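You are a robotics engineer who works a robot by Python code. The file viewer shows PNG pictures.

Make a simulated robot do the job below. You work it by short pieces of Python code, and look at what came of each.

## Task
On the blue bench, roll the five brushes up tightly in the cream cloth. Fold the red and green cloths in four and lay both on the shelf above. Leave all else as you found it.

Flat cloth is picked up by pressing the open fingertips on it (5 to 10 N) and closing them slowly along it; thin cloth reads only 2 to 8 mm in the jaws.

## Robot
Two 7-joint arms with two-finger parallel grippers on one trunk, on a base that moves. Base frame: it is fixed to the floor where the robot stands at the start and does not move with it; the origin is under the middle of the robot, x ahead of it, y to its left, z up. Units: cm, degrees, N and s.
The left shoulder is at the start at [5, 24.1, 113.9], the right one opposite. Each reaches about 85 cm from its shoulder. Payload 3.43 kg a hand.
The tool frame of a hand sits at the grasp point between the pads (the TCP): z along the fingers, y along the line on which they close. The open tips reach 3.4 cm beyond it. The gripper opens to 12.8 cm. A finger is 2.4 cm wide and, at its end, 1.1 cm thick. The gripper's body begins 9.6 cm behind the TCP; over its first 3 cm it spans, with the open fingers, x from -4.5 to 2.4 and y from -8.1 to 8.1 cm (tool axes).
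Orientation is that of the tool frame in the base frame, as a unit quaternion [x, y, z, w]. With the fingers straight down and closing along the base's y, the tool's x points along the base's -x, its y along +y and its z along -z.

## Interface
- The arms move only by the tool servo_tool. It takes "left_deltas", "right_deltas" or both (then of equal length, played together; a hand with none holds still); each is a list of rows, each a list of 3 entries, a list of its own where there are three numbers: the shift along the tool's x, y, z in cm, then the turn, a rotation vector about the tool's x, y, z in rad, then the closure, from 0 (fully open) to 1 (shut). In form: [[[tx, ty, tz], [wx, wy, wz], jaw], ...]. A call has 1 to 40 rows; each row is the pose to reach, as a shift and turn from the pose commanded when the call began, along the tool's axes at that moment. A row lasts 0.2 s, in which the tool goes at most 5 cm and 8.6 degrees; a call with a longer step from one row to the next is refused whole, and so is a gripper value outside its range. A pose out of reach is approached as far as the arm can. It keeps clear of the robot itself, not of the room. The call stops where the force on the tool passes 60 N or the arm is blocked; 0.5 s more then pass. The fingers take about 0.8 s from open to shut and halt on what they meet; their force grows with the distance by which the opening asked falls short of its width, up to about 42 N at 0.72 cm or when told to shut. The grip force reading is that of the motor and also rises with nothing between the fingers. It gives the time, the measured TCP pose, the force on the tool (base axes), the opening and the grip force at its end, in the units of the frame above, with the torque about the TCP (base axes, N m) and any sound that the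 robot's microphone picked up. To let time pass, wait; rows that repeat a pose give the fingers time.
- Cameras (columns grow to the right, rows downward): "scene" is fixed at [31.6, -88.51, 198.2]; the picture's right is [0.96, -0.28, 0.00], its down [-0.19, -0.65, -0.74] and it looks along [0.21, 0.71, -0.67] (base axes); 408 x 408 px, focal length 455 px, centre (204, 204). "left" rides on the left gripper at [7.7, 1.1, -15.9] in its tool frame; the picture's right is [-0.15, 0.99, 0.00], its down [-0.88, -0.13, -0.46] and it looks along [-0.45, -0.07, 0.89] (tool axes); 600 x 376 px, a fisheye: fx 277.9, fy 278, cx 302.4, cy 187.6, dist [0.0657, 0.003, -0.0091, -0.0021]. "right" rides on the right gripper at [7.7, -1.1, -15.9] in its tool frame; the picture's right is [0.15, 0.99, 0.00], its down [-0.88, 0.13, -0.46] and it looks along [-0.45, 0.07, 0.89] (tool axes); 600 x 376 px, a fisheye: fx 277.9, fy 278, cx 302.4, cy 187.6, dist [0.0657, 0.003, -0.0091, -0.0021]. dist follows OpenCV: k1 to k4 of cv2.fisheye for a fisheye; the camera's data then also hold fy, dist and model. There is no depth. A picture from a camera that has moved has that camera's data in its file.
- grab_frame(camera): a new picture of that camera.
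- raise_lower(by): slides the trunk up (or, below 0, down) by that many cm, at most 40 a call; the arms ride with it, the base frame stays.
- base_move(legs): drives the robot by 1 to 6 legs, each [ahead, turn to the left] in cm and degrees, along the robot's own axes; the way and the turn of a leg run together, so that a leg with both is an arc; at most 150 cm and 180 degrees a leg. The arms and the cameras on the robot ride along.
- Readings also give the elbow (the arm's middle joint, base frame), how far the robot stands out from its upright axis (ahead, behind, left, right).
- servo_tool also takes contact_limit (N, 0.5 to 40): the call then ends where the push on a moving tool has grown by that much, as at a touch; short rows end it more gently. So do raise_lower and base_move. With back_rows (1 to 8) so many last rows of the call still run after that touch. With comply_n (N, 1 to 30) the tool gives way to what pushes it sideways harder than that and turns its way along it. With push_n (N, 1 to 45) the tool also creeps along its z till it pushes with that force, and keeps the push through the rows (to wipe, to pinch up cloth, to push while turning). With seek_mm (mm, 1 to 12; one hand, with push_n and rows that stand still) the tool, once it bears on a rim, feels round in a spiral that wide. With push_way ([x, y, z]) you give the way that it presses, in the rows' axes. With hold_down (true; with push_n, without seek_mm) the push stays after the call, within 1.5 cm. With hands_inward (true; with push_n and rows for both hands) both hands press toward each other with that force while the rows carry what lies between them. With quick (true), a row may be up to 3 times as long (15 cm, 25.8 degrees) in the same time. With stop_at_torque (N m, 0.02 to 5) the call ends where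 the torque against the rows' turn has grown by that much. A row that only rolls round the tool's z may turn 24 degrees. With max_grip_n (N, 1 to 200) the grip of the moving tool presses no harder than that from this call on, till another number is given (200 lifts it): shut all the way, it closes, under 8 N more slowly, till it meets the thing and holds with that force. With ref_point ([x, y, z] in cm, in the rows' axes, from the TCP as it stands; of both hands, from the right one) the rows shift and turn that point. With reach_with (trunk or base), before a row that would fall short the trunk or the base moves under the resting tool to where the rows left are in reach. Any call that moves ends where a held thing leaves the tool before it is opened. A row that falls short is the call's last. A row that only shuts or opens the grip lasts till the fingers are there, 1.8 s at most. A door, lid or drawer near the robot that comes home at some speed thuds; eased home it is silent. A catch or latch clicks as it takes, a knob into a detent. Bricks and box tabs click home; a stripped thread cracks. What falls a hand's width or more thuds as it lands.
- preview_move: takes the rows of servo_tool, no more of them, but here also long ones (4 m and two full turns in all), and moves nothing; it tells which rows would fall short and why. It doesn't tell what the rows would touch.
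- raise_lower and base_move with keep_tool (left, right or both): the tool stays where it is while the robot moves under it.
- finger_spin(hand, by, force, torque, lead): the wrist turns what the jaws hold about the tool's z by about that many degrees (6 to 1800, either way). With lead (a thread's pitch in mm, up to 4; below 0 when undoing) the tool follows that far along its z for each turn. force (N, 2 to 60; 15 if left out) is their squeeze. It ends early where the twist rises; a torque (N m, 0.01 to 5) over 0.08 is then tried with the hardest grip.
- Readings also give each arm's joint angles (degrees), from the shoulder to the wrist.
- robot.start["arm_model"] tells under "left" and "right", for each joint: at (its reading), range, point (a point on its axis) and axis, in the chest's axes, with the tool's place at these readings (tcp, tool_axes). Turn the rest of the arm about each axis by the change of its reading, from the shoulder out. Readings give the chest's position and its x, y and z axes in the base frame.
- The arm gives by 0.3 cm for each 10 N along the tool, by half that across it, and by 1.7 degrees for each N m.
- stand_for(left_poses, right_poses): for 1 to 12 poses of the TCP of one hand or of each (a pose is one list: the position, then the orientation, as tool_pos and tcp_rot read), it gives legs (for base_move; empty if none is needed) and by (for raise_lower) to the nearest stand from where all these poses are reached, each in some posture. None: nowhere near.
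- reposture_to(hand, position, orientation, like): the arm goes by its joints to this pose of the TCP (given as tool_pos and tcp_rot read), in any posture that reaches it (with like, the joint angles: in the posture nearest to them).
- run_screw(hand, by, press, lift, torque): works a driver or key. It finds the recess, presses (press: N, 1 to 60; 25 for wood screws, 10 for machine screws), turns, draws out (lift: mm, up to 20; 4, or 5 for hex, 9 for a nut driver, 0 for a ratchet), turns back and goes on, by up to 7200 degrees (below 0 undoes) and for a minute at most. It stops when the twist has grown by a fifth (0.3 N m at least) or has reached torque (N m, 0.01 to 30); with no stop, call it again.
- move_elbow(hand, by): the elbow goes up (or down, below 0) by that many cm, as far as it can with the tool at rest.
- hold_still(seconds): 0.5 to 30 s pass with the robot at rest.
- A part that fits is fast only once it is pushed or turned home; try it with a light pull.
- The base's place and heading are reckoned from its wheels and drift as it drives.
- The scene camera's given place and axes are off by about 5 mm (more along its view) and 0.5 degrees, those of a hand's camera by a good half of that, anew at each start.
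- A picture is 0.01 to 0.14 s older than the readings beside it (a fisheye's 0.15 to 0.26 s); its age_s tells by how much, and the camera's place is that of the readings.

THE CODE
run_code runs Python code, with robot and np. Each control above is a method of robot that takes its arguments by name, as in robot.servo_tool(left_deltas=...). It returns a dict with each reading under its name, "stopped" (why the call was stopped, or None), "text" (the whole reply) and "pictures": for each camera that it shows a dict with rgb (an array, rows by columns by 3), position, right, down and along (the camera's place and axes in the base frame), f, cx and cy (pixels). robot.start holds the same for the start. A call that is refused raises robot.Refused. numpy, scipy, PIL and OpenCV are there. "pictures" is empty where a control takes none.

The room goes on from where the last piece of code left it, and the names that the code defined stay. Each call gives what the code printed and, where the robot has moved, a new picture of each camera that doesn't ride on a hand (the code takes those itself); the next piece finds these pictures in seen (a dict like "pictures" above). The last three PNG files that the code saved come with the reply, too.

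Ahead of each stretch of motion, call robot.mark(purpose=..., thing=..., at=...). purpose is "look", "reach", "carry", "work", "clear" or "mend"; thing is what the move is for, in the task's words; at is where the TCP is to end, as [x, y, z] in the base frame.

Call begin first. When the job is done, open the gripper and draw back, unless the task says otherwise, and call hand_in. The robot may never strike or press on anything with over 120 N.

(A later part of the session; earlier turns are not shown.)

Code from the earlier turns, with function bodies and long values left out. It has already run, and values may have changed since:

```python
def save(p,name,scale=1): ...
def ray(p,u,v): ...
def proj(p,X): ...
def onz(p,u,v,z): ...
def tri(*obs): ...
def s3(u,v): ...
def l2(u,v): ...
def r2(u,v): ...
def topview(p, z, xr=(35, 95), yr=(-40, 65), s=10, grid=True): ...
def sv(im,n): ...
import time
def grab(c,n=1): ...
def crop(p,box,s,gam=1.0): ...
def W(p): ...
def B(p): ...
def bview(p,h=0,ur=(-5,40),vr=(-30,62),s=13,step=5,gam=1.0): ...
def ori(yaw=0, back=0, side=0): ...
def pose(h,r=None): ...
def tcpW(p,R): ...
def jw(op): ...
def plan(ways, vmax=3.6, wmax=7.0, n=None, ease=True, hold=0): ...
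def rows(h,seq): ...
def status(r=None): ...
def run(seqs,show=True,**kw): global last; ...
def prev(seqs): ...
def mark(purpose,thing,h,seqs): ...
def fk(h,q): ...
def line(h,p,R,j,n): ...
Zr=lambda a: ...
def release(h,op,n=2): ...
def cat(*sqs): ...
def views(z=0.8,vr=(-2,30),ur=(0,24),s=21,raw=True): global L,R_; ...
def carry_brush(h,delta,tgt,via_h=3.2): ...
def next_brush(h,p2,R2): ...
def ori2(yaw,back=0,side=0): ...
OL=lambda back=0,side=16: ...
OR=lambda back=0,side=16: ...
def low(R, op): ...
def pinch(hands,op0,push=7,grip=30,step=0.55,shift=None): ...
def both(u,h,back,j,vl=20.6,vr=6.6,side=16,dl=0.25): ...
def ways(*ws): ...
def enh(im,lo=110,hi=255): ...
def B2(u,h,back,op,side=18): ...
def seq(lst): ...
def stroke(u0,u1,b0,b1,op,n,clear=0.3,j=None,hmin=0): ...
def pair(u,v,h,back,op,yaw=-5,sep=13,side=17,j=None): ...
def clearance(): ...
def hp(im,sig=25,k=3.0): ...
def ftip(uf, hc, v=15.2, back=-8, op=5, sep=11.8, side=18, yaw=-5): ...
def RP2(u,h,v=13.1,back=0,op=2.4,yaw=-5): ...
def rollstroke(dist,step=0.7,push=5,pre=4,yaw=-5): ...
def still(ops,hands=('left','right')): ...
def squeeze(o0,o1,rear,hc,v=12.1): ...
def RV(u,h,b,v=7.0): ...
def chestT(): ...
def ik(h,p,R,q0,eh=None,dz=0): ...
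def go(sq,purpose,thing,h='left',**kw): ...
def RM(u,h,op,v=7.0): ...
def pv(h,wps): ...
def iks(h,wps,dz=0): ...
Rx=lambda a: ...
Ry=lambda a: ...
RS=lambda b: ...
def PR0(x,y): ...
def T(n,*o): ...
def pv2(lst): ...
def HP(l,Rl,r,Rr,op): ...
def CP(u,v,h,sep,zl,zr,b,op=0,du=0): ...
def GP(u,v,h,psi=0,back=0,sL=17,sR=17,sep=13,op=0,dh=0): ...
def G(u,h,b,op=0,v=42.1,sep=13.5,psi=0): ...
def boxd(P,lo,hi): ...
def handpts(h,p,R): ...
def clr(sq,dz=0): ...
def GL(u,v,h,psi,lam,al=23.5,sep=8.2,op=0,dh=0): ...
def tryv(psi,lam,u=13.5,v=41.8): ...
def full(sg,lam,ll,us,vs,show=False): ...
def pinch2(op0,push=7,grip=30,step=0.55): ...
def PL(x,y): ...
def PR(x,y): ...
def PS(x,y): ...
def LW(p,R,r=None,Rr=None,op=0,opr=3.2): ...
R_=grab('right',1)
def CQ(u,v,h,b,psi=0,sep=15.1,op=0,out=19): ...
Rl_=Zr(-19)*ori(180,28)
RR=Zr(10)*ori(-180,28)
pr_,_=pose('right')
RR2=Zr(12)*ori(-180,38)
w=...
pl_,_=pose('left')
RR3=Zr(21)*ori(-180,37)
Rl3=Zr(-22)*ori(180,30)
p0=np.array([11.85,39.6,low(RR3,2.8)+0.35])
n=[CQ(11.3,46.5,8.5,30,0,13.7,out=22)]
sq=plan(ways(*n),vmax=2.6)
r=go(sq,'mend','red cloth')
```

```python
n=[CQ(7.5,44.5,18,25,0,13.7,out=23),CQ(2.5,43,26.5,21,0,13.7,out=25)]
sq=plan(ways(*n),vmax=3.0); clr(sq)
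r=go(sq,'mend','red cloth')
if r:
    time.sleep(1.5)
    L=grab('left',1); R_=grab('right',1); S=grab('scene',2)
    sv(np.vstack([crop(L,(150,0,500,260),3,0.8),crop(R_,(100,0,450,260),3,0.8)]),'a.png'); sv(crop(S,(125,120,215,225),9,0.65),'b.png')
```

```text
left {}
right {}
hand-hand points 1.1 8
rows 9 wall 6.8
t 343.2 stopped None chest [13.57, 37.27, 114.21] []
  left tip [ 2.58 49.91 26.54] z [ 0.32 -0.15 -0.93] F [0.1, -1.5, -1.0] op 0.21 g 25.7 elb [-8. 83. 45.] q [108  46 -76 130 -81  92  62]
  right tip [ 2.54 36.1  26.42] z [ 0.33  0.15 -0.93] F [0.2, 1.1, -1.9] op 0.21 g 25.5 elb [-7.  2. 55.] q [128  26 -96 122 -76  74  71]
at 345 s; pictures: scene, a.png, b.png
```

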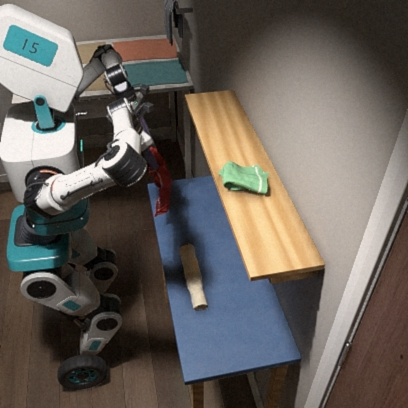

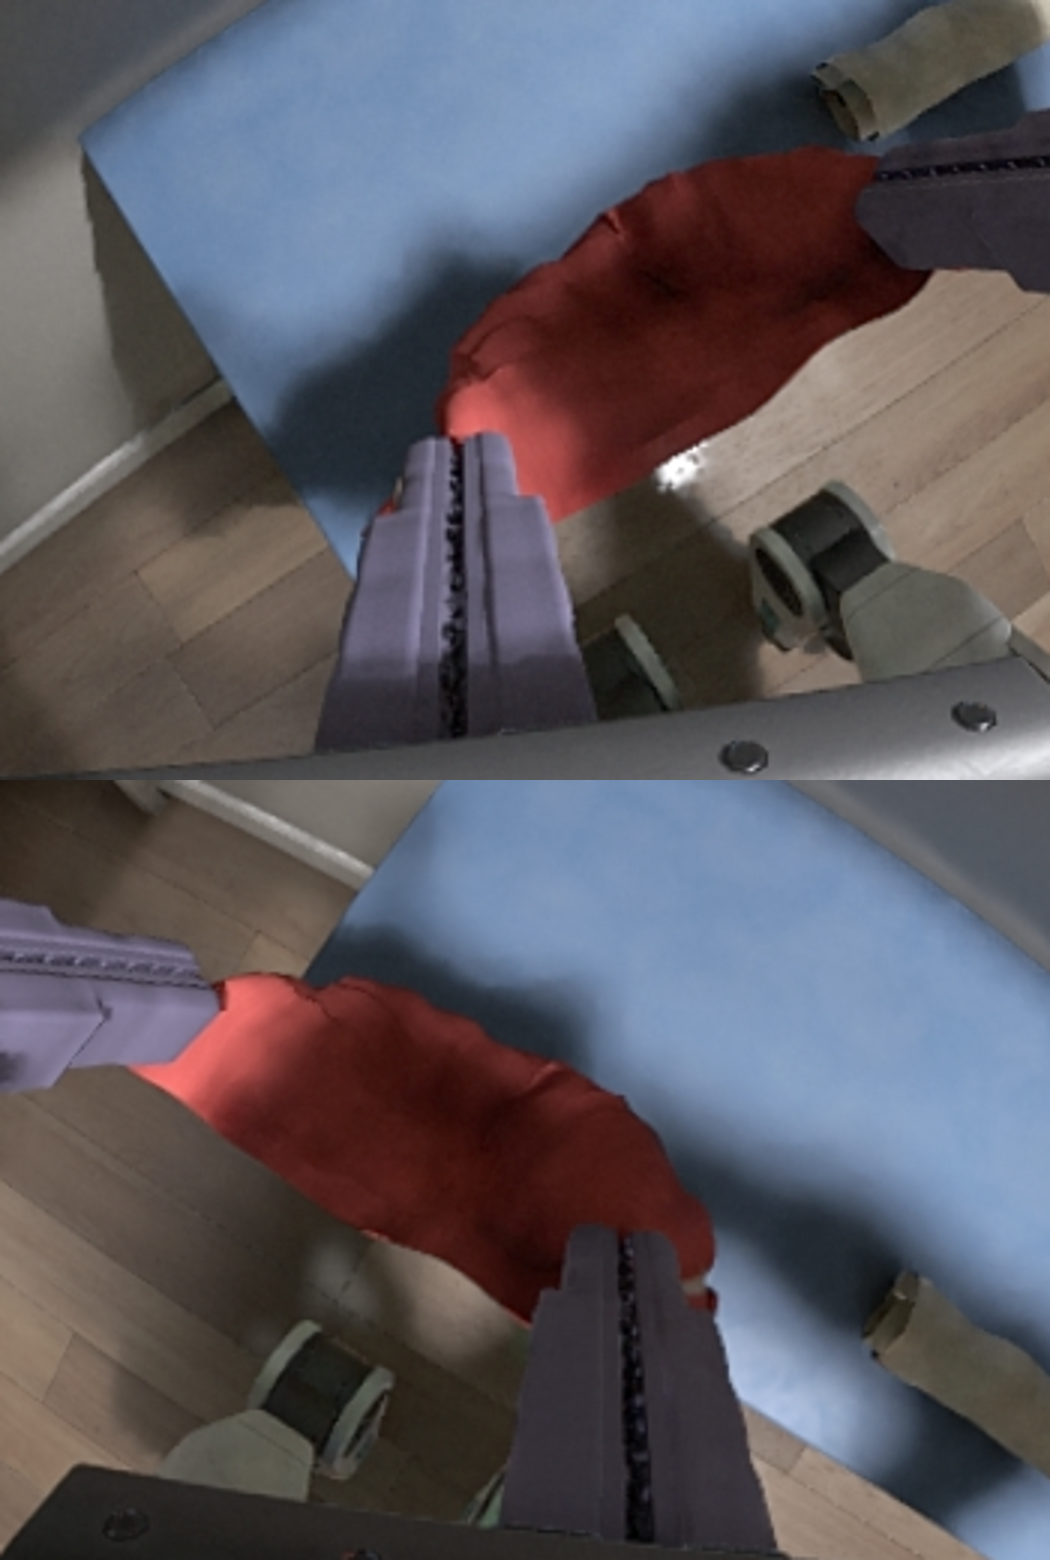

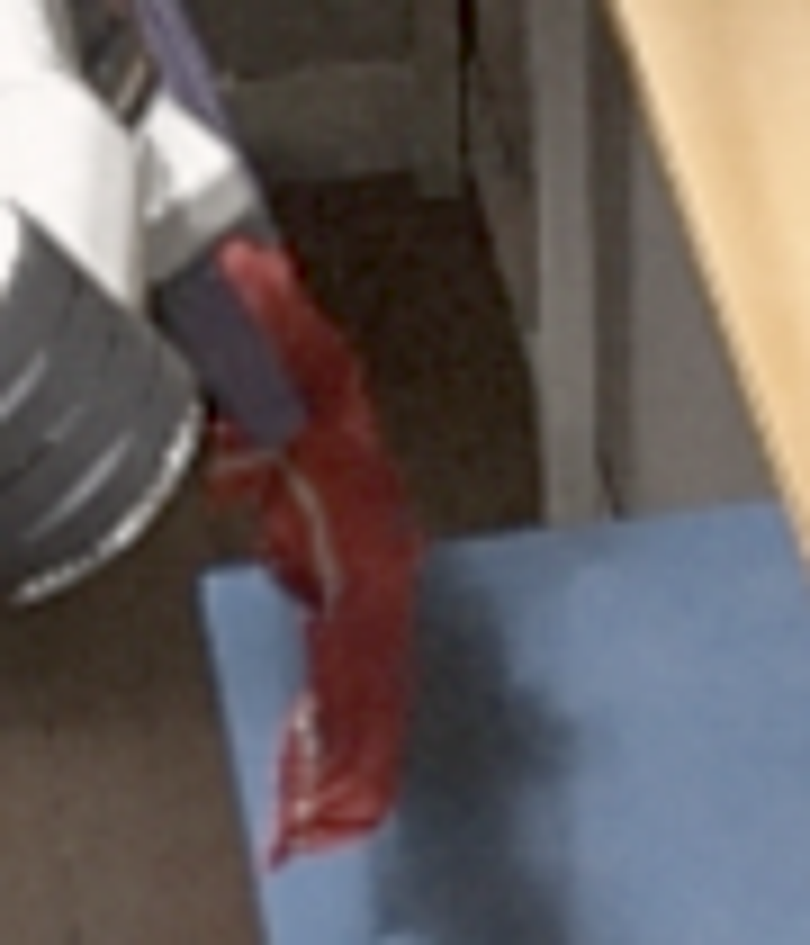

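```python
SQ=13.8
n=[CQ(-0.8,42.6,24,19,0,SQ,out=25),CQ(-1.6,42.3,18,18,0,SQ,out=25),CQ(-0.6,42,11.5,19,0,SQ,out=25),CQ(4.5,42,6.2,23,0,SQ,out=25),CQ(12,42,4.5,28,0,SQ,out=24),CQ(18,42,5,32,0,SQ,out=23),CQ(23,42,7,35,0,SQ,out=23)]
sq=plan(ways(*n),vmax=2.9); print(len(sq['left'])); clr(sq)
r=go(sq,'mend','red cloth')
if r:
    views(0.4,vr=(26,58),ur=(-2,28),s=19)
    S=grab('scene',4); sv(crop(S,(130,150,250,250),7,0.65),'b.png')
```

```text
17
left {}
right {}
hand-hand points 0.6 4
rows 17 wall 14.6
t 349.1 stopped None chest [13.56, 37.27, 114.08] []
  left tip [22.95 48.91  6.95] z [ 0.53 -0.22 -0.82] F [0.0, -1.0, -0.5] op 0.21 g 25.7 elb [-5. 81. 34.] q [  83   40  -96  105 -125   57   52]
  right tip [22.88 35.2   6.9 ] z [ 0.52  0.22 -0.82] F [-0.8, 1.2, -1.5] op 0.21 g 25.5 elb [-1.  5. 43.] q [ 104   21 -122   99 -118   44   73]
at 349 s; pictures: scene, a.png, c.png, b.png
```

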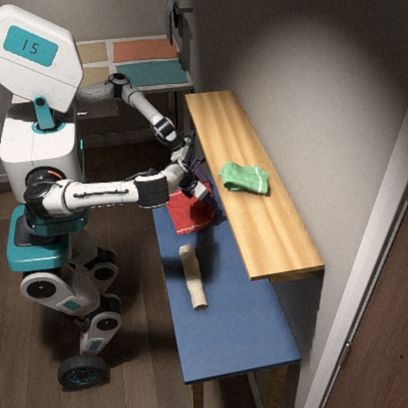

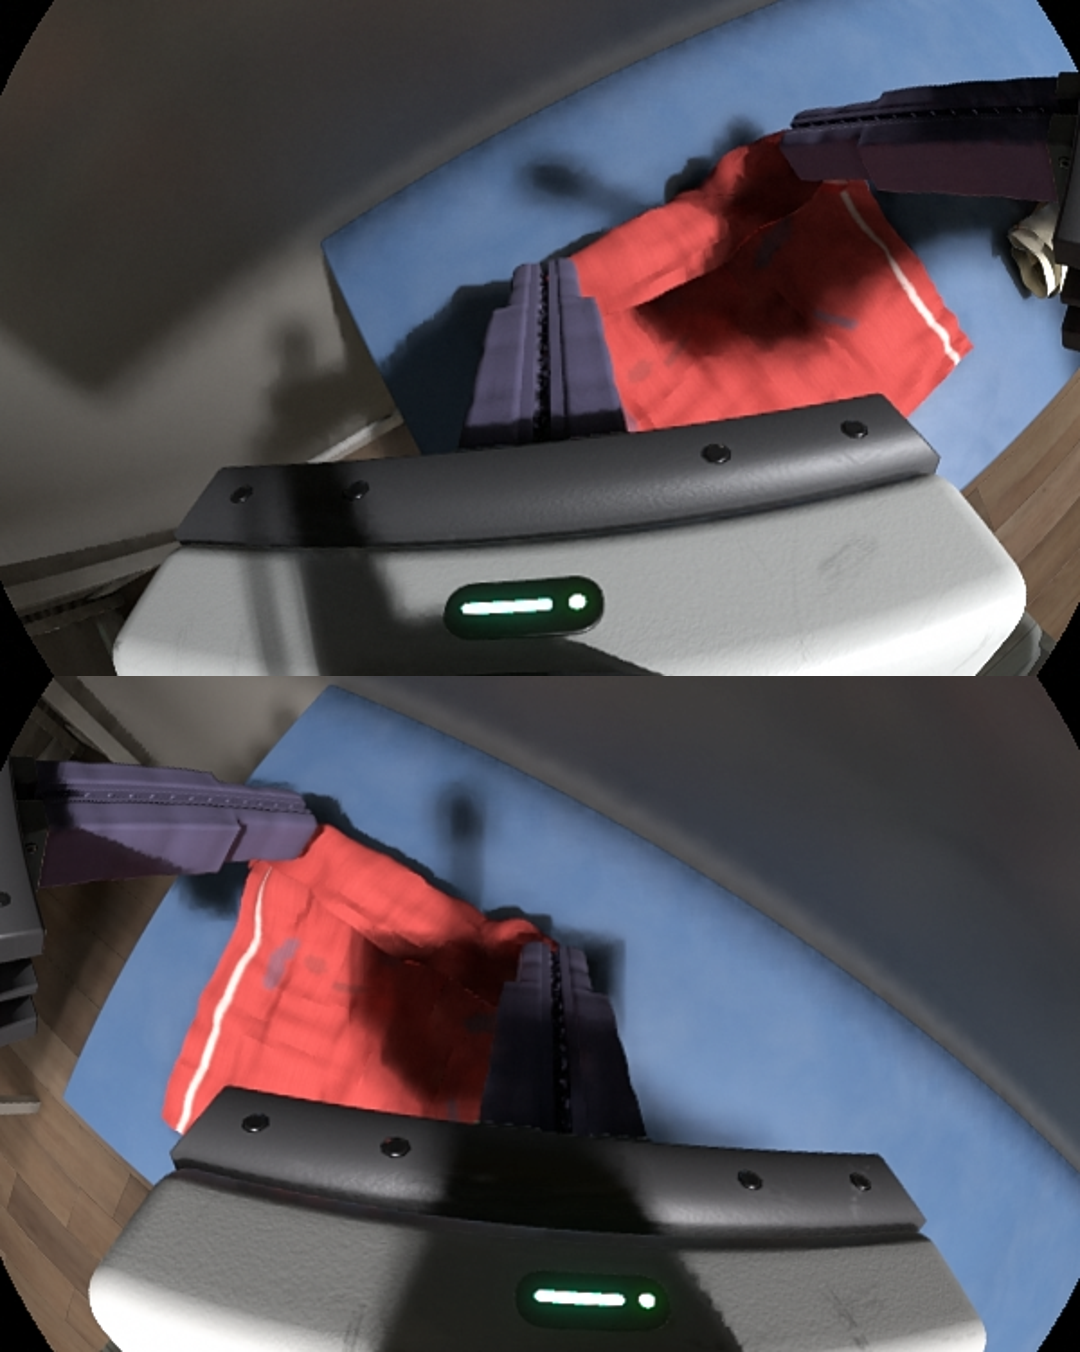

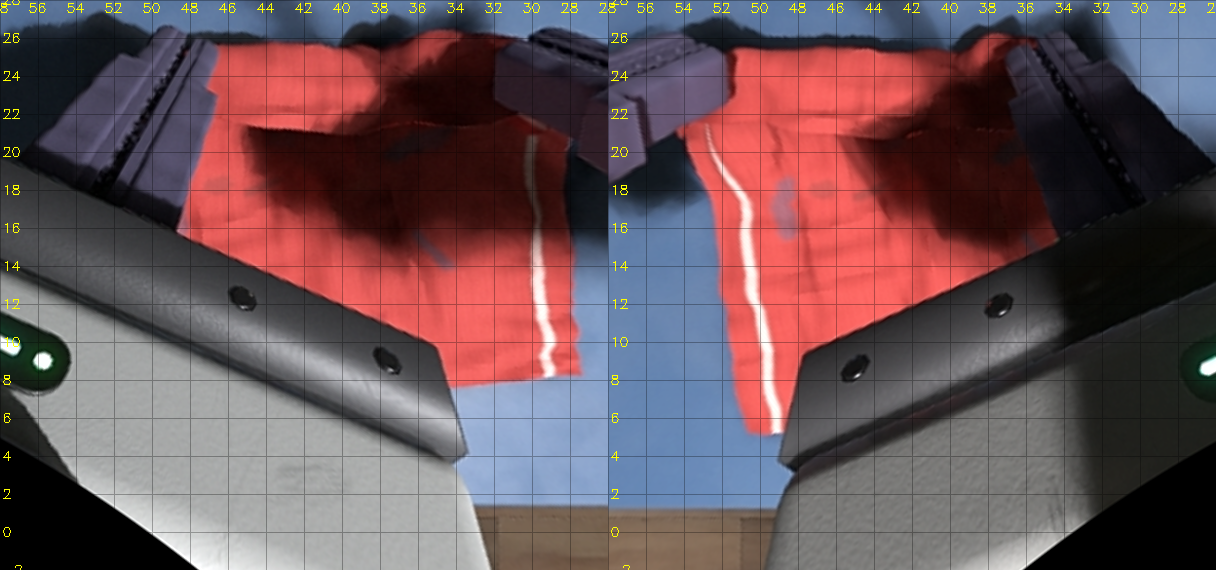

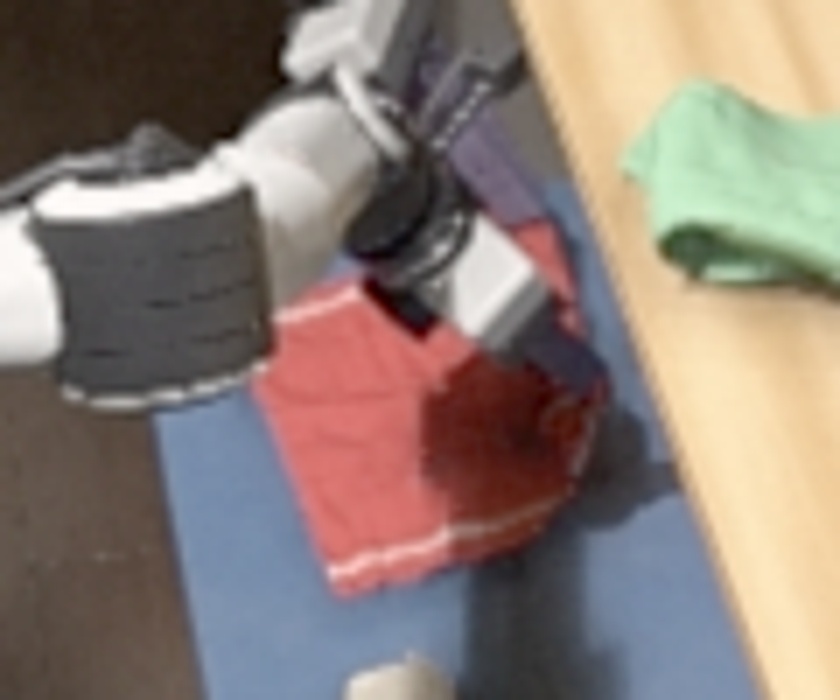

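```python
n=[CQ(19.5,41.3,7.8,33,2,SQ,out=23),CQ(15,40.6,6.2,31,4,SQ,out=23),CQ(12,40.2,3.6,30,5.5,SQ,out=23),CQ(10.6,40,1.8,30,6,SQ,out=23)]
sq=plan(ways(*n),vmax=2.4); print(len(sq['left'])); clr(sq)
r=go(sq,'work','red cloth')
if r:
    views(0.5,vr=(24,56),ur=(0,26),s=19)
    S=grab('scene',4); sv(crop(S,(130,150,250,250),7,0.65),'b.png')
```

```text
9
left {}
right {}
hand-hand points 2.3 8
rows 9 wall 6.6
t 351.3 stopped None chest [13.56, 37.26, 114.11] []
  left tip [ 9.93 46.82  1.79] z [ 0.48 -0.15 -0.86] F [0.1, -1.5, 0.7] op 0.21 g 25.8 elb [-6. 80. 31.] q [  76   39 -101  125 -140   72   79]
  right tip [11.36 33.11  1.76] z [ 0.44  0.25 -0.86] F [0.3, 0.9, 0.6] op 0.21 g 25.8 elb [-2.  1. 41.] q [ 101   28 -126  119 -133   48   84]
at 351 s; pictures: scene, a.png, c.png, b.png
```

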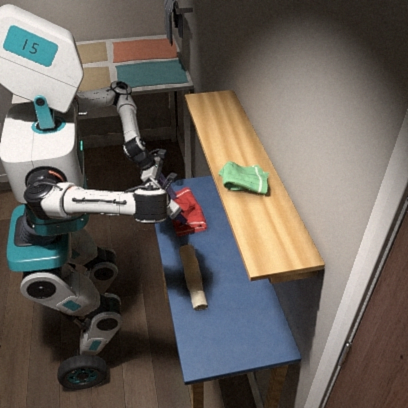

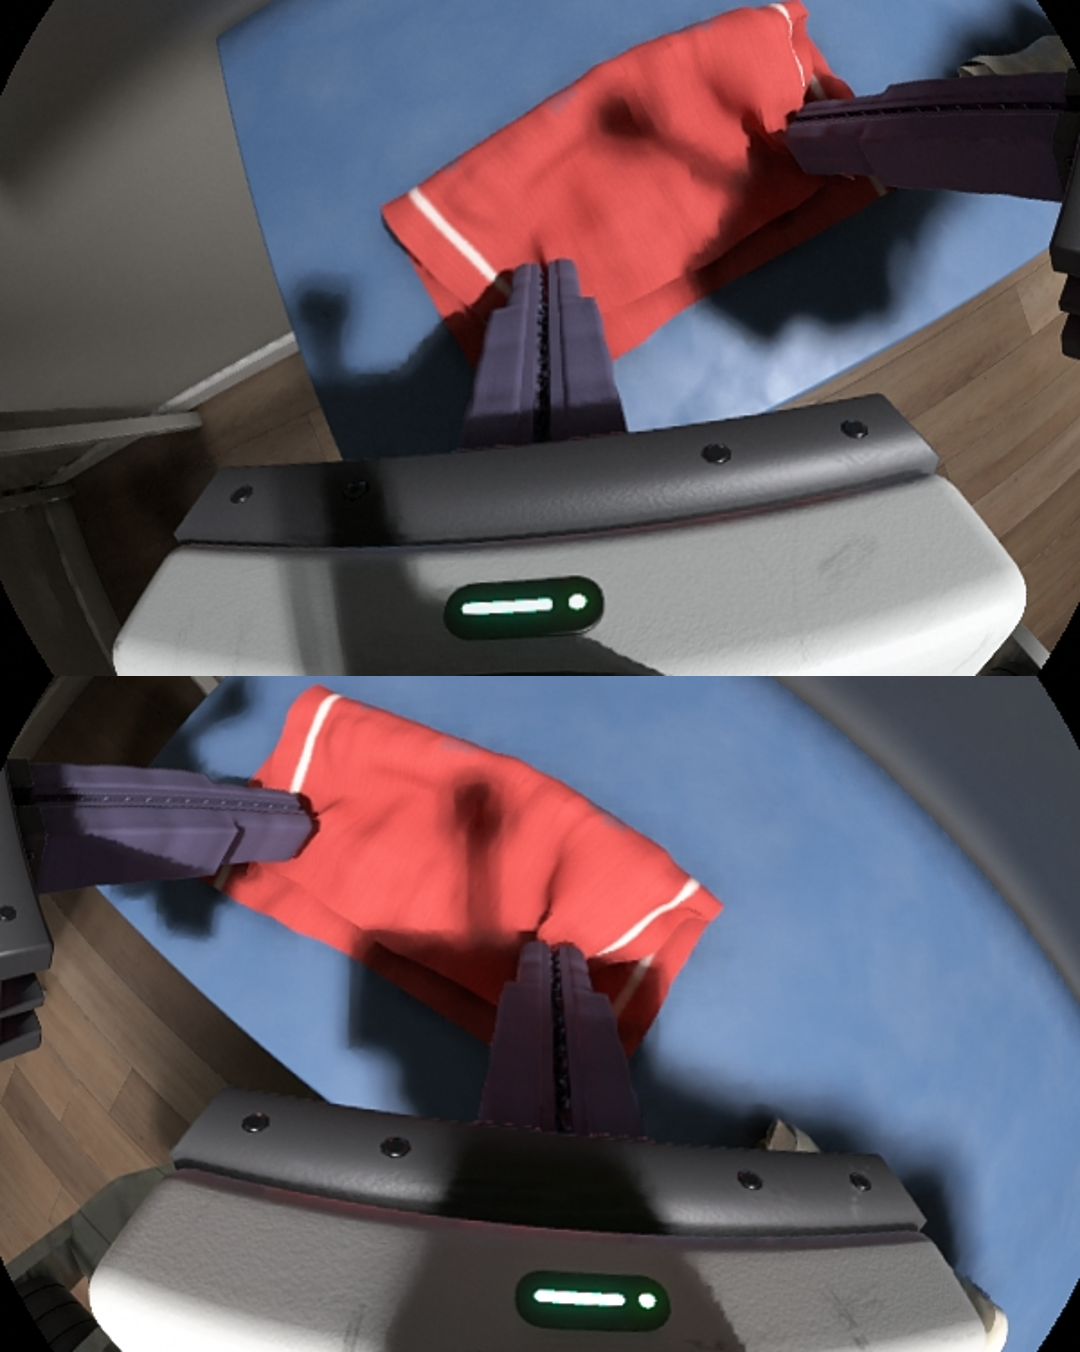

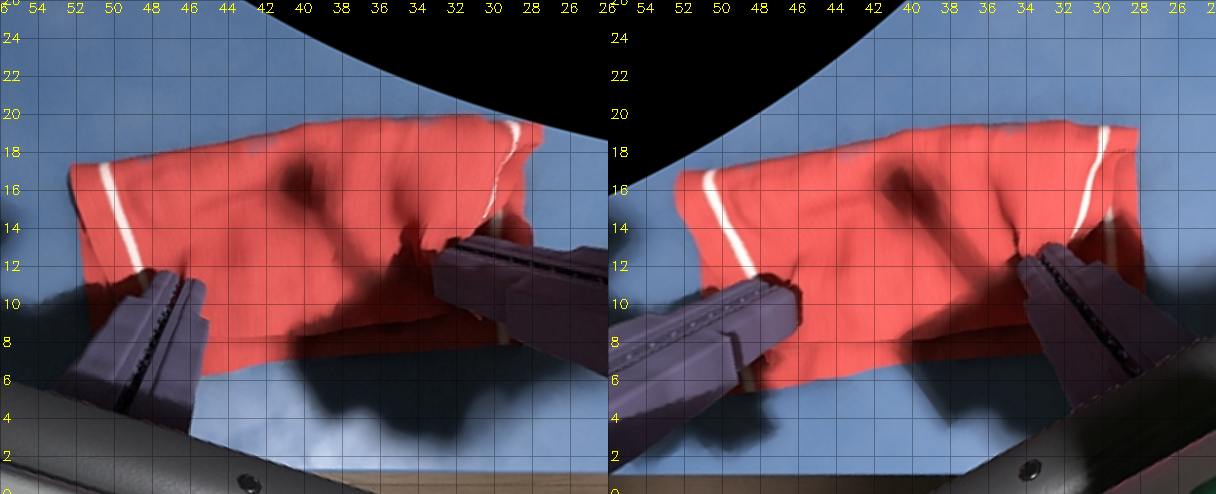

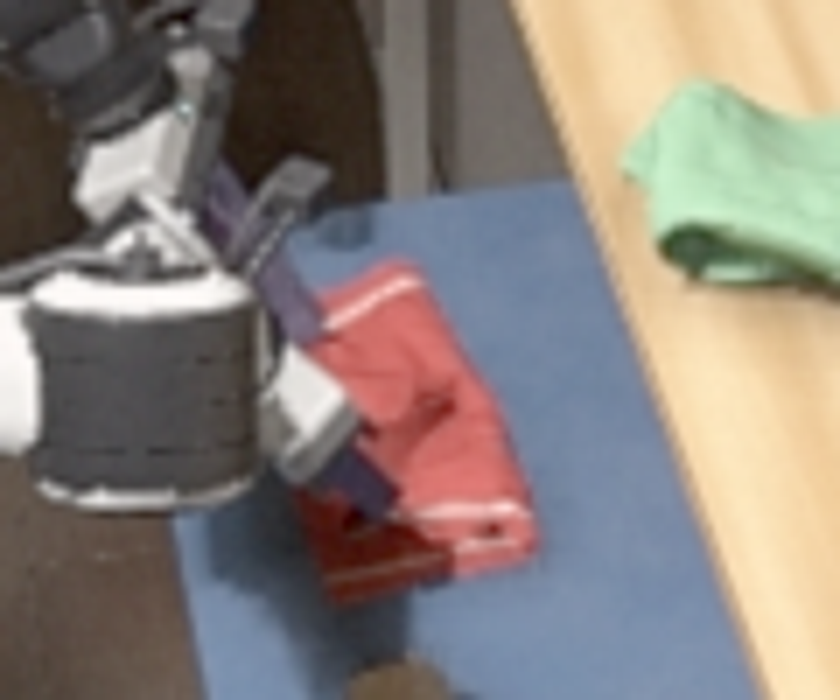

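```python
P=CQ(10.55,40,1.0,30,6,SQ,out=23)
pL,RLn,_=P['left']; pR,RRn,_=P['right']; kL=RLn.apply([0,1,0]); kL*=np.sign(kL[1]); kR=RRn.apply([0,1,0]); kR*=np.sign(kR[1])
kL=0.5*kL+0.5*Zr(6).apply([0,1,0]); kR=0.5*kR+0.5*Zr(6).apply([0,1,0])
ops=[0,0,0.8,1.5,2.2,2.9,2.9,2.9]; fs=[0,0,0,0.15,0.42,0.7,0.95,1.0]; dz=[0.35,0,0,0,0,0,0,0]
sq={'left':[(pL+1.5*kL*f+[0,0,z],RLn,jw(o)) for o,f,z in zip(ops,fs,dz)],'right':[(pR-1.4*kR*f+[0,0,z],RRn,jw(o)) for o,f,z in zip(ops,fs,dz)]}
r=go(sq,'work','red cloth')
if r:
    pL,_=pose('left'); pR,_=pose('right')
    w=ways(HP(pL+[-0.1,0,2.2],RLn,pR+[-0.1,0,2.2],RRn,2.9),GL(10.5,40,5.5,-5,22,19.5,13,3.2),GL(11.5,40,5.0,-45,23,21,11,3.3),GL(13.2,39.8,3.4,-84,24,21,10,3.4,-0.25))
    sq=plan(w,wmax=7.5); print(len(sq['left'])); clr(sq); prev(sq)
    views(0.5,vr=(24,56),ur=(0,26),s=19)
```

```text
rows 8 wall 6.6
t 353.4 stopped None chest [13.57, 37.26, 114.16] []
  left tip [ 9.98 48.33  0.95] z [ 0.47 -0.15 -0.87] F [-0.3, -2.8, -0.6] op 2.9 g 0.0 elb [-6. 81. 31.] q [  77   42 -103  125 -140   70   78]
  right tip [11.65 31.87  1.  ] z [ 0.44  0.24 -0.87] F [-0.4, 1.5, -1.1] op 2.9 g 0.1 elb [-3. -0. 39.] q [  97   31 -124  119 -134   50   80]
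24
left {('wrist', 'shelf'): (np.float64(1.9), 20), ('fore', 'shelf'): (np.float64(1.4), 21)}
right {}
hand-hand points 4.3 23
every row is in reach
at 354 s; pictures: scene, a.png, c.png
```

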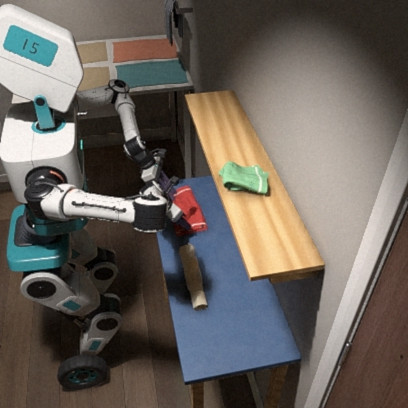

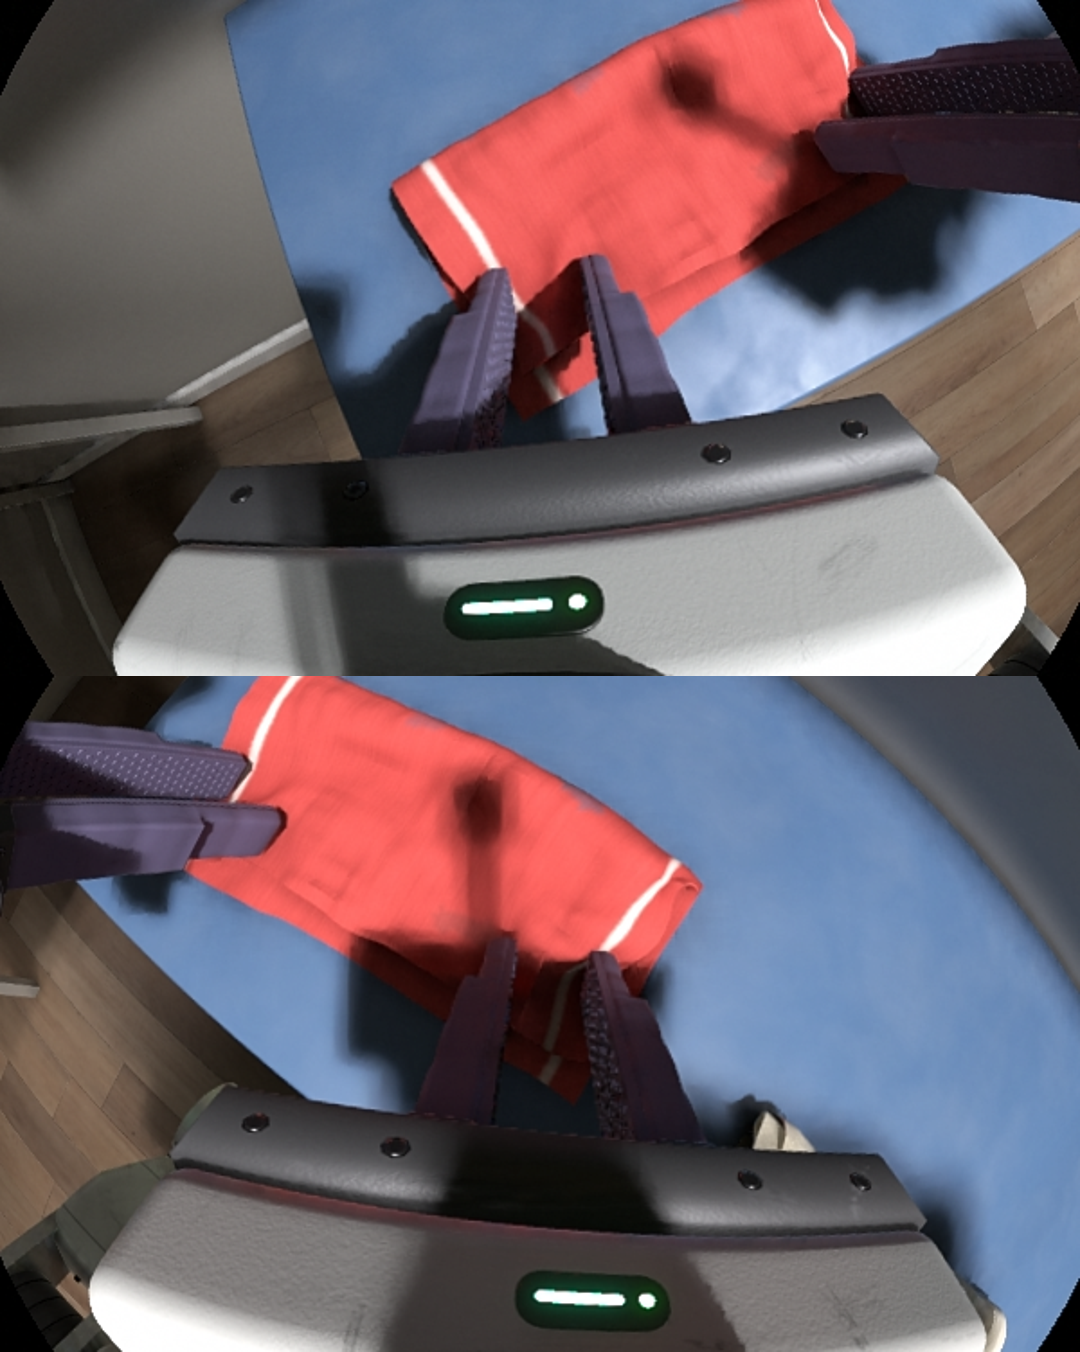

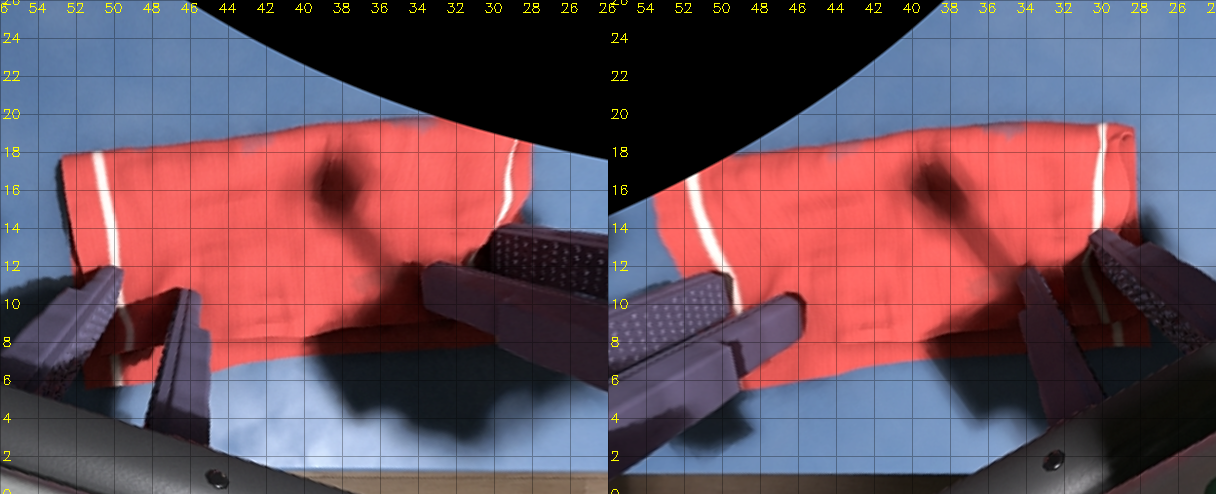

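```python
w=ways(HP(pL+[-0.1,0,2.2],RLn,pR+[-0.1,0,2.2],RRn,2.9),GL(10.3,40.3,5.2,-5,22,19.5,13,3.2),GL(11.2,41,4.6,-45,25,21,11,3.3),GL(12.8,41.5,3.0,-84.5,27,21.5,9.5,3.4,-0.3))
sq=plan(w,wmax=7.5); print(len(sq['left'])); clr(sq)
r=go(sq,'reach','red cloth')
if r:
    clearance(); views(0.3,vr=(25,57),ur=(2,24),s=19)
    sv(np.hstack([bview(L,0.2,vr=(36,47),ur=(4,12),s=55,step=1,gam=0.7),bview(R_,0.2,vr=(36,47),ur=(4,12),s=55,step=1,gam=0.7)]),'b.png')
```

```text
24
left {('wrist', 'shelf'): (np.float64(2.8), 20), ('fore', 'shelf'): (np.float64(2.4), 21)}
right {}
hand-hand points 4.1 23
rows 24 wall 4.9
t 358.8 stopped None chest [13.55, 37.26, 114.15] []
  left tip [17.51 42.    2.71] z [ 0.1  -0.03 -0.99] F [0.3, -0.7, 1.4] op 3.22 g 0.0 elb [ 0. 67. 40.] q [  97   12 -114   79  -83   65 -110]
  right tip [ 8.03 41.01  3.35] z [ 0.75  0.04 -0.66] F [-1.9, 1.2, 0.2] op 3.22 g 0.1 elb [-0. 14. 29.] q [  76    4 -113  117 -157   99  114]
left fit [0.03 1.  ] elbow [ 0. 67. 40.] wrist [15. 43. 30.] axis to shelf 7.2
right fit [0.01 1.  ] elbow [-0. 14. 29.] wrist [-12.  40.  21.] axis to shelf 18.2
at 359 s; pictures: scene, a.png, c.png, b.png
```

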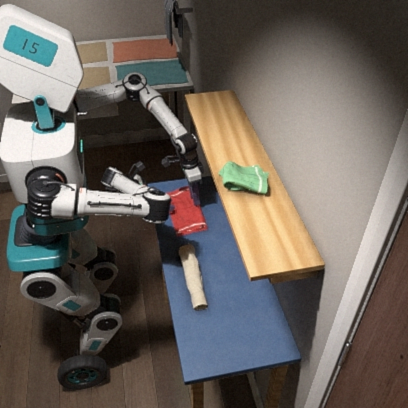

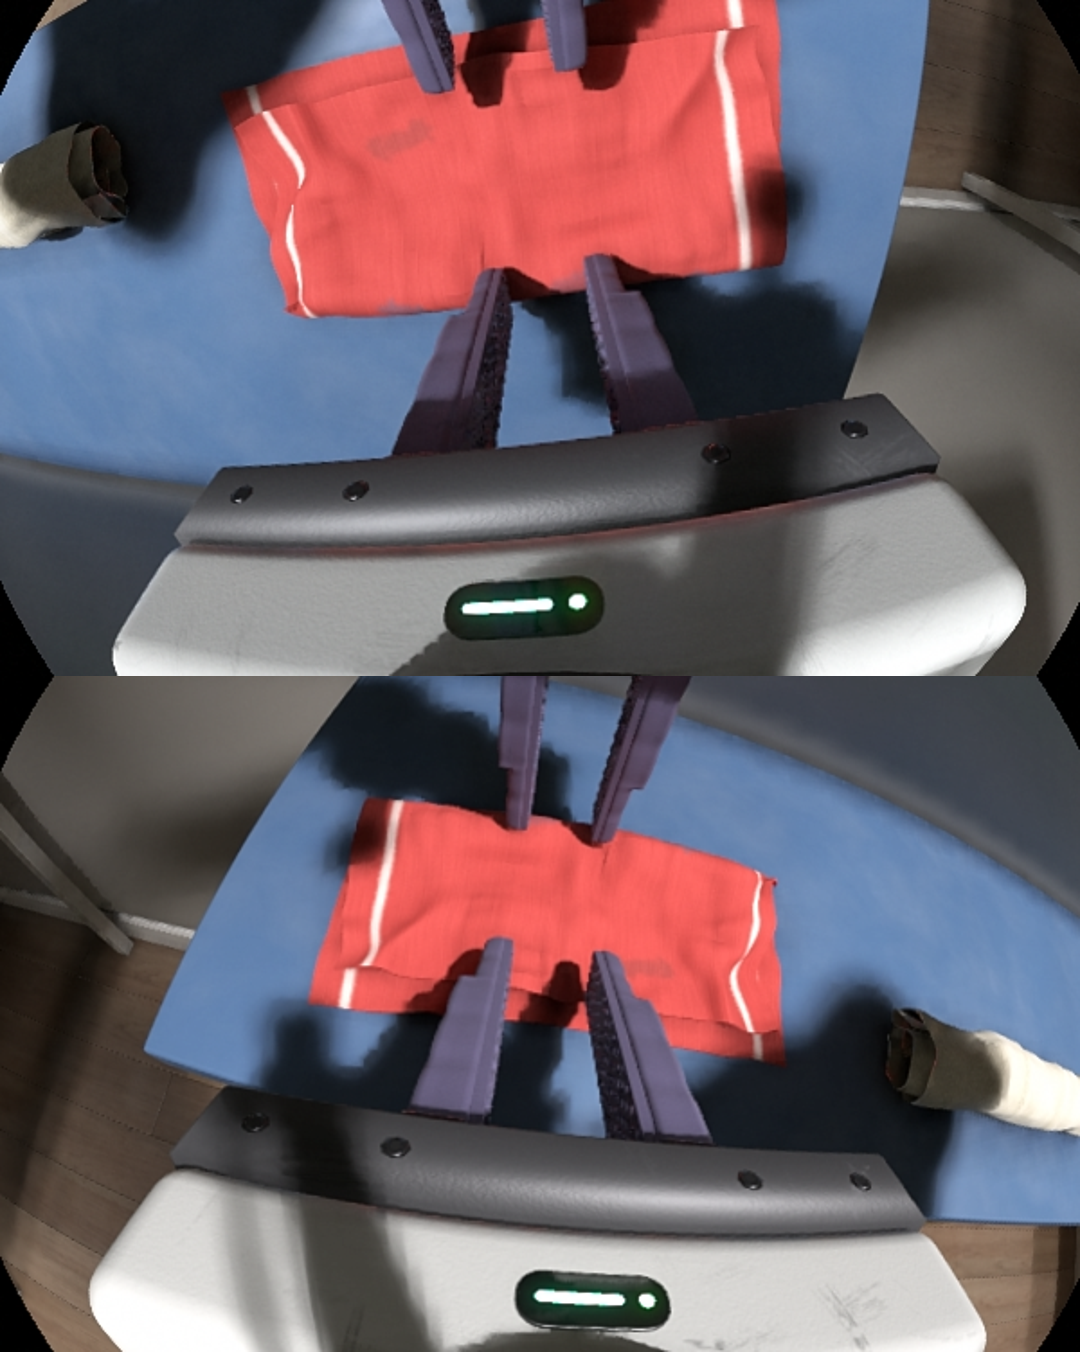

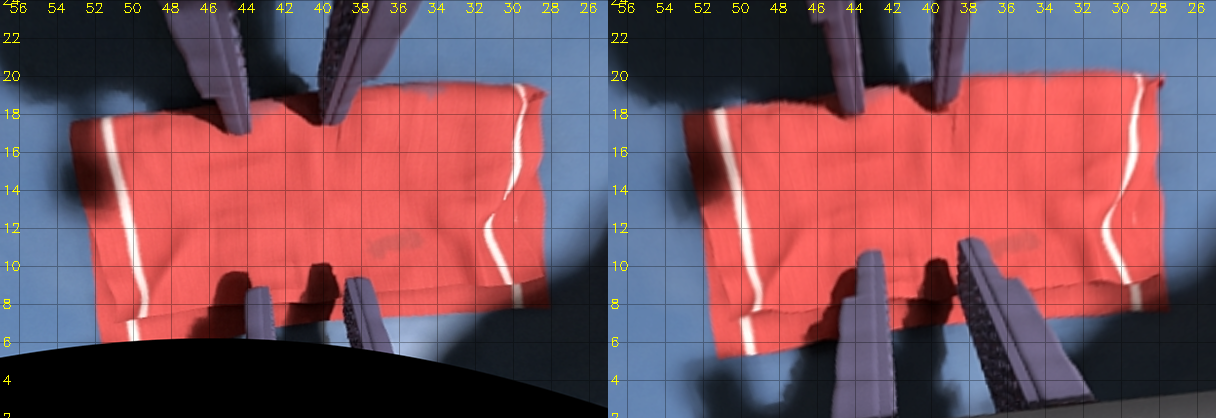

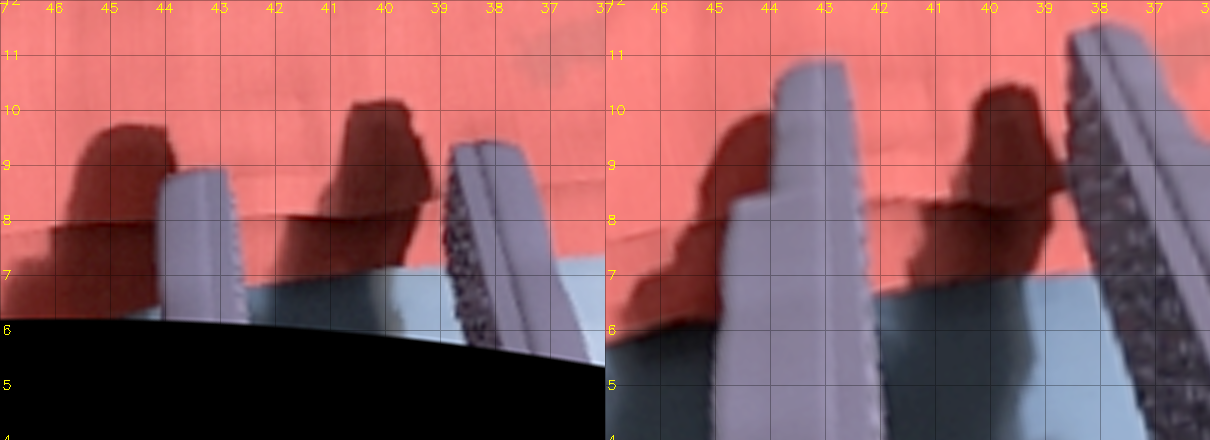

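```python
RL=Zr(-84.8)*ori(90,0,-5.5); RR=Zr(-82.5)*ori(-90,0,-48.5)
pl=np.array([17.3,42.15,low(RL,3.4)+0.42]); pr=np.array([8.05,41.3,low(RR,3.4)+0.27])
print(pl,pr)
sq=plan(ways(HP(pl,RL,pr,RR,3.4)),vmax=1.4)
r=go(sq,'reach','red cloth')
if r and not r['stopped']:
    robot.mark(purpose='work',thing='red cloth',at=[round(float(x),1) for x in tcpW(*pose('left'))])
    pinch2(3.4,push=7)
    L=grab('left',4); R_=grab('right',4)
    sv(np.vstack([crop(L,(100,0,470,210),3.2,0.9),crop(R_,(130,40,470,240),3.482,0.9)[:,:1184]]) if False else crop(L,(100,0,470,210),3.2,0.9),'a.png'); sv(crop(R_,(130,40,470,240),3.5,0.9),'b.png')
    sv(np.hstack([bview(L,0.3,vr=(25,57),ur=(2,24),s=19,step=2),bview(R_,0.3,vr=(25,57),ur=(2,24),s=19,step=2)]),'c.png')
```

```text
[17.3  42.15  0.54] [ 8.05 41.3   1.17]
rows 4 wall 3.0
t 360.0 stopped None chest [13.54, 37.26, 114.19] []
  left tip [17.25 42.14  0.58] z [ 0.09  0.01 -1.  ] F [0.3, -1.3, 2.3] op 3.22 g 0.0 elb [ 1. 66. 39.] q [  95   10 -116   77  -84   65 -109]
  right tip [ 8.07 41.3   1.16] z [ 0.74  0.09 -0.67] F [-0.8, 1.4, 0.5] op 3.22 g 0.2 elb [ 0. 13. 30.] q [  78    5 -118  116 -159   92  118]
way [-0.37 -0.    0.93] [array([0.09, 0.  , 1.  ]), array([-0.74, -0.  ,  0.67])]
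rows 9 wall 13.2
t 363.8 stopped None chest [13.46, 37.26, 114.2] []
  left tip [17.54 42.03  0.39] z [ 0.1  0.  -1. ] F [-0.6, -0.8, 6.8] op 0.21 g 25.1 elb [ 1. 66. 39.] q [  94   10 -116   76  -84   64 -110]
  right tip [ 8.28 41.4   1.07] z [ 0.74  0.1  -0.66] F [-1.0, 2.5, 7.6] op 0.21 g 26.3 elb [-0. 13. 30.] q [  78    5 -118  116 -159   92  118]
at 364 s; pictures: scene, a.png, b.png, c.png
```

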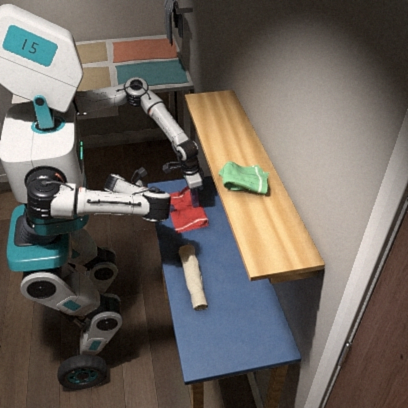

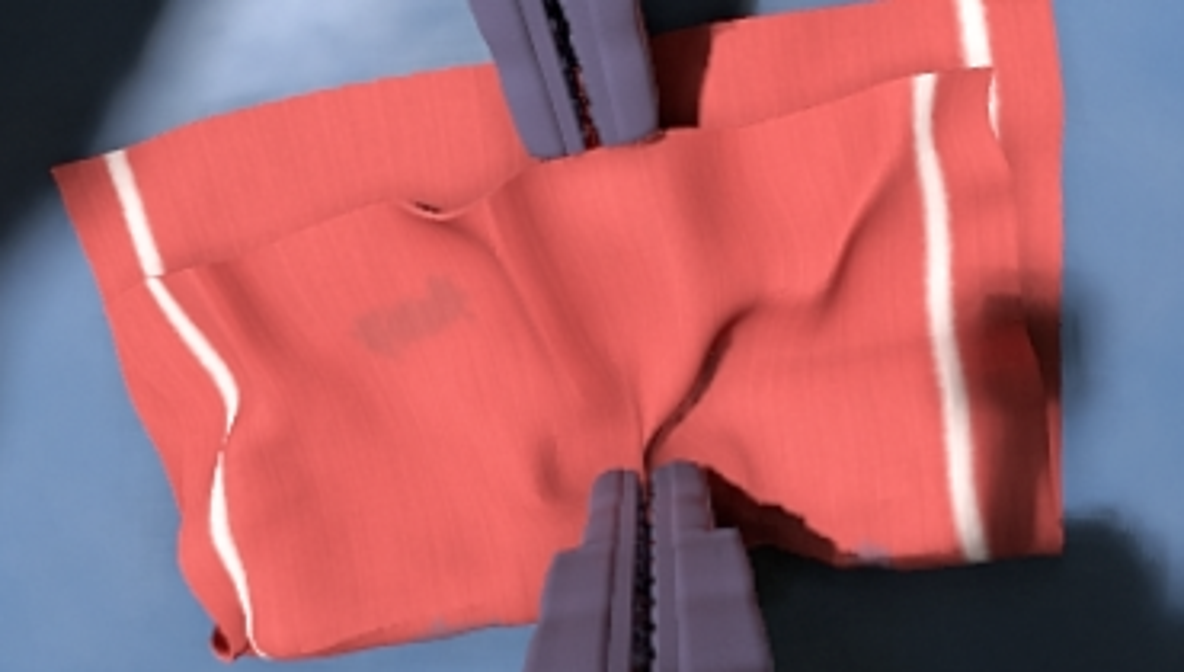

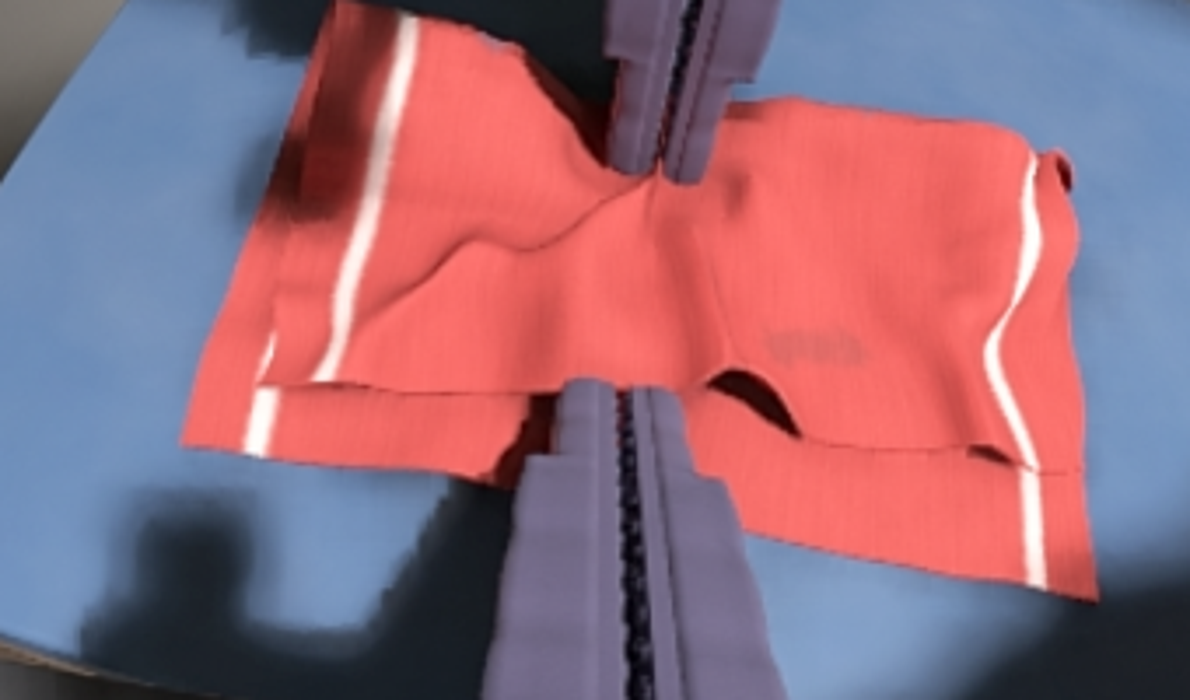

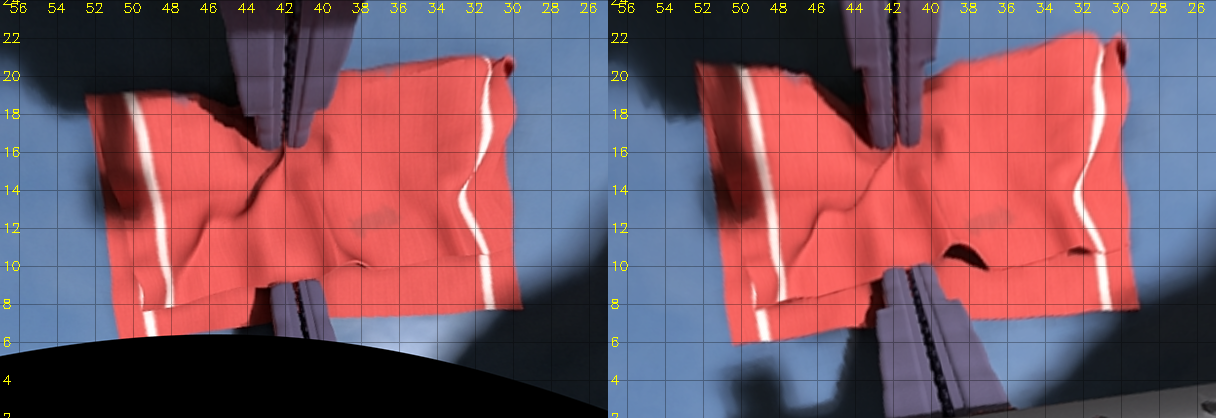

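```python
pl,_=pose('left'); pr,_=pose('right'); print(np.linalg.norm(pl-pr))
A_=21.8
n=[GL(12.3,41.8,6.0,-84,34,A_,9.2,0,-0.15),GL(11.5,42.4,12,-78,39,A_,9.15),GL(10.4,43.8,16.3,-50,37,A_,9.0),GL(9.2,43.8,23,-20,32,A_,8.85),GL(8,42.5,33,0,29,A_,8.8)]
sq=plan(ways(*n),vmax=3.0,wmax=7); print(len(sq['left'])); clr(sq)
r=go(sq,'work','red cloth')
if r:
    time.sleep(1.0)
    L=grab('left',1); R_=grab('right',1); S=grab('scene',3)
    sv(np.vstack([crop(L,(120,0,480,260),3,0.8),crop(R_,(120,0,480,260),3,0.8)]),'a.png'); sv(crop(S,(135,110,215,200),11,0.7),'c.png')
```

```text
9.303320771738067
18
left {('body', 'shelf'): (np.float64(1.8), 10), ('wrist', 'shelf'): (np.float64(2.3), 3), ('fore', 'shelf'): (np.float64(2.3), 3)}
right {}
hand-hand points 3.3 17
rows 18 wall 19.3
t 367.9 stopped None chest [13.55, 37.27, 114.21] []
  left tip [ 8.06 46.76 32.75] z [ 0.45 -0.36 -0.82] F [1.3, 0.2, -0.7] op 0.21 g 24.8 elb [-14.  85.  51.] q [132  50 -98 124 -76  66 -19]
  right tip [ 8.13 38.15 32.74] z [ 0.44  0.37 -0.82] F [-1.1, 1.3, -1.7] op 0.17 g 25.9 elb [-13.  -0.  58.] q [ 142   31 -110  118  -71   53  -10]
at 369 s; pictures: scene, a.png, c.png
```

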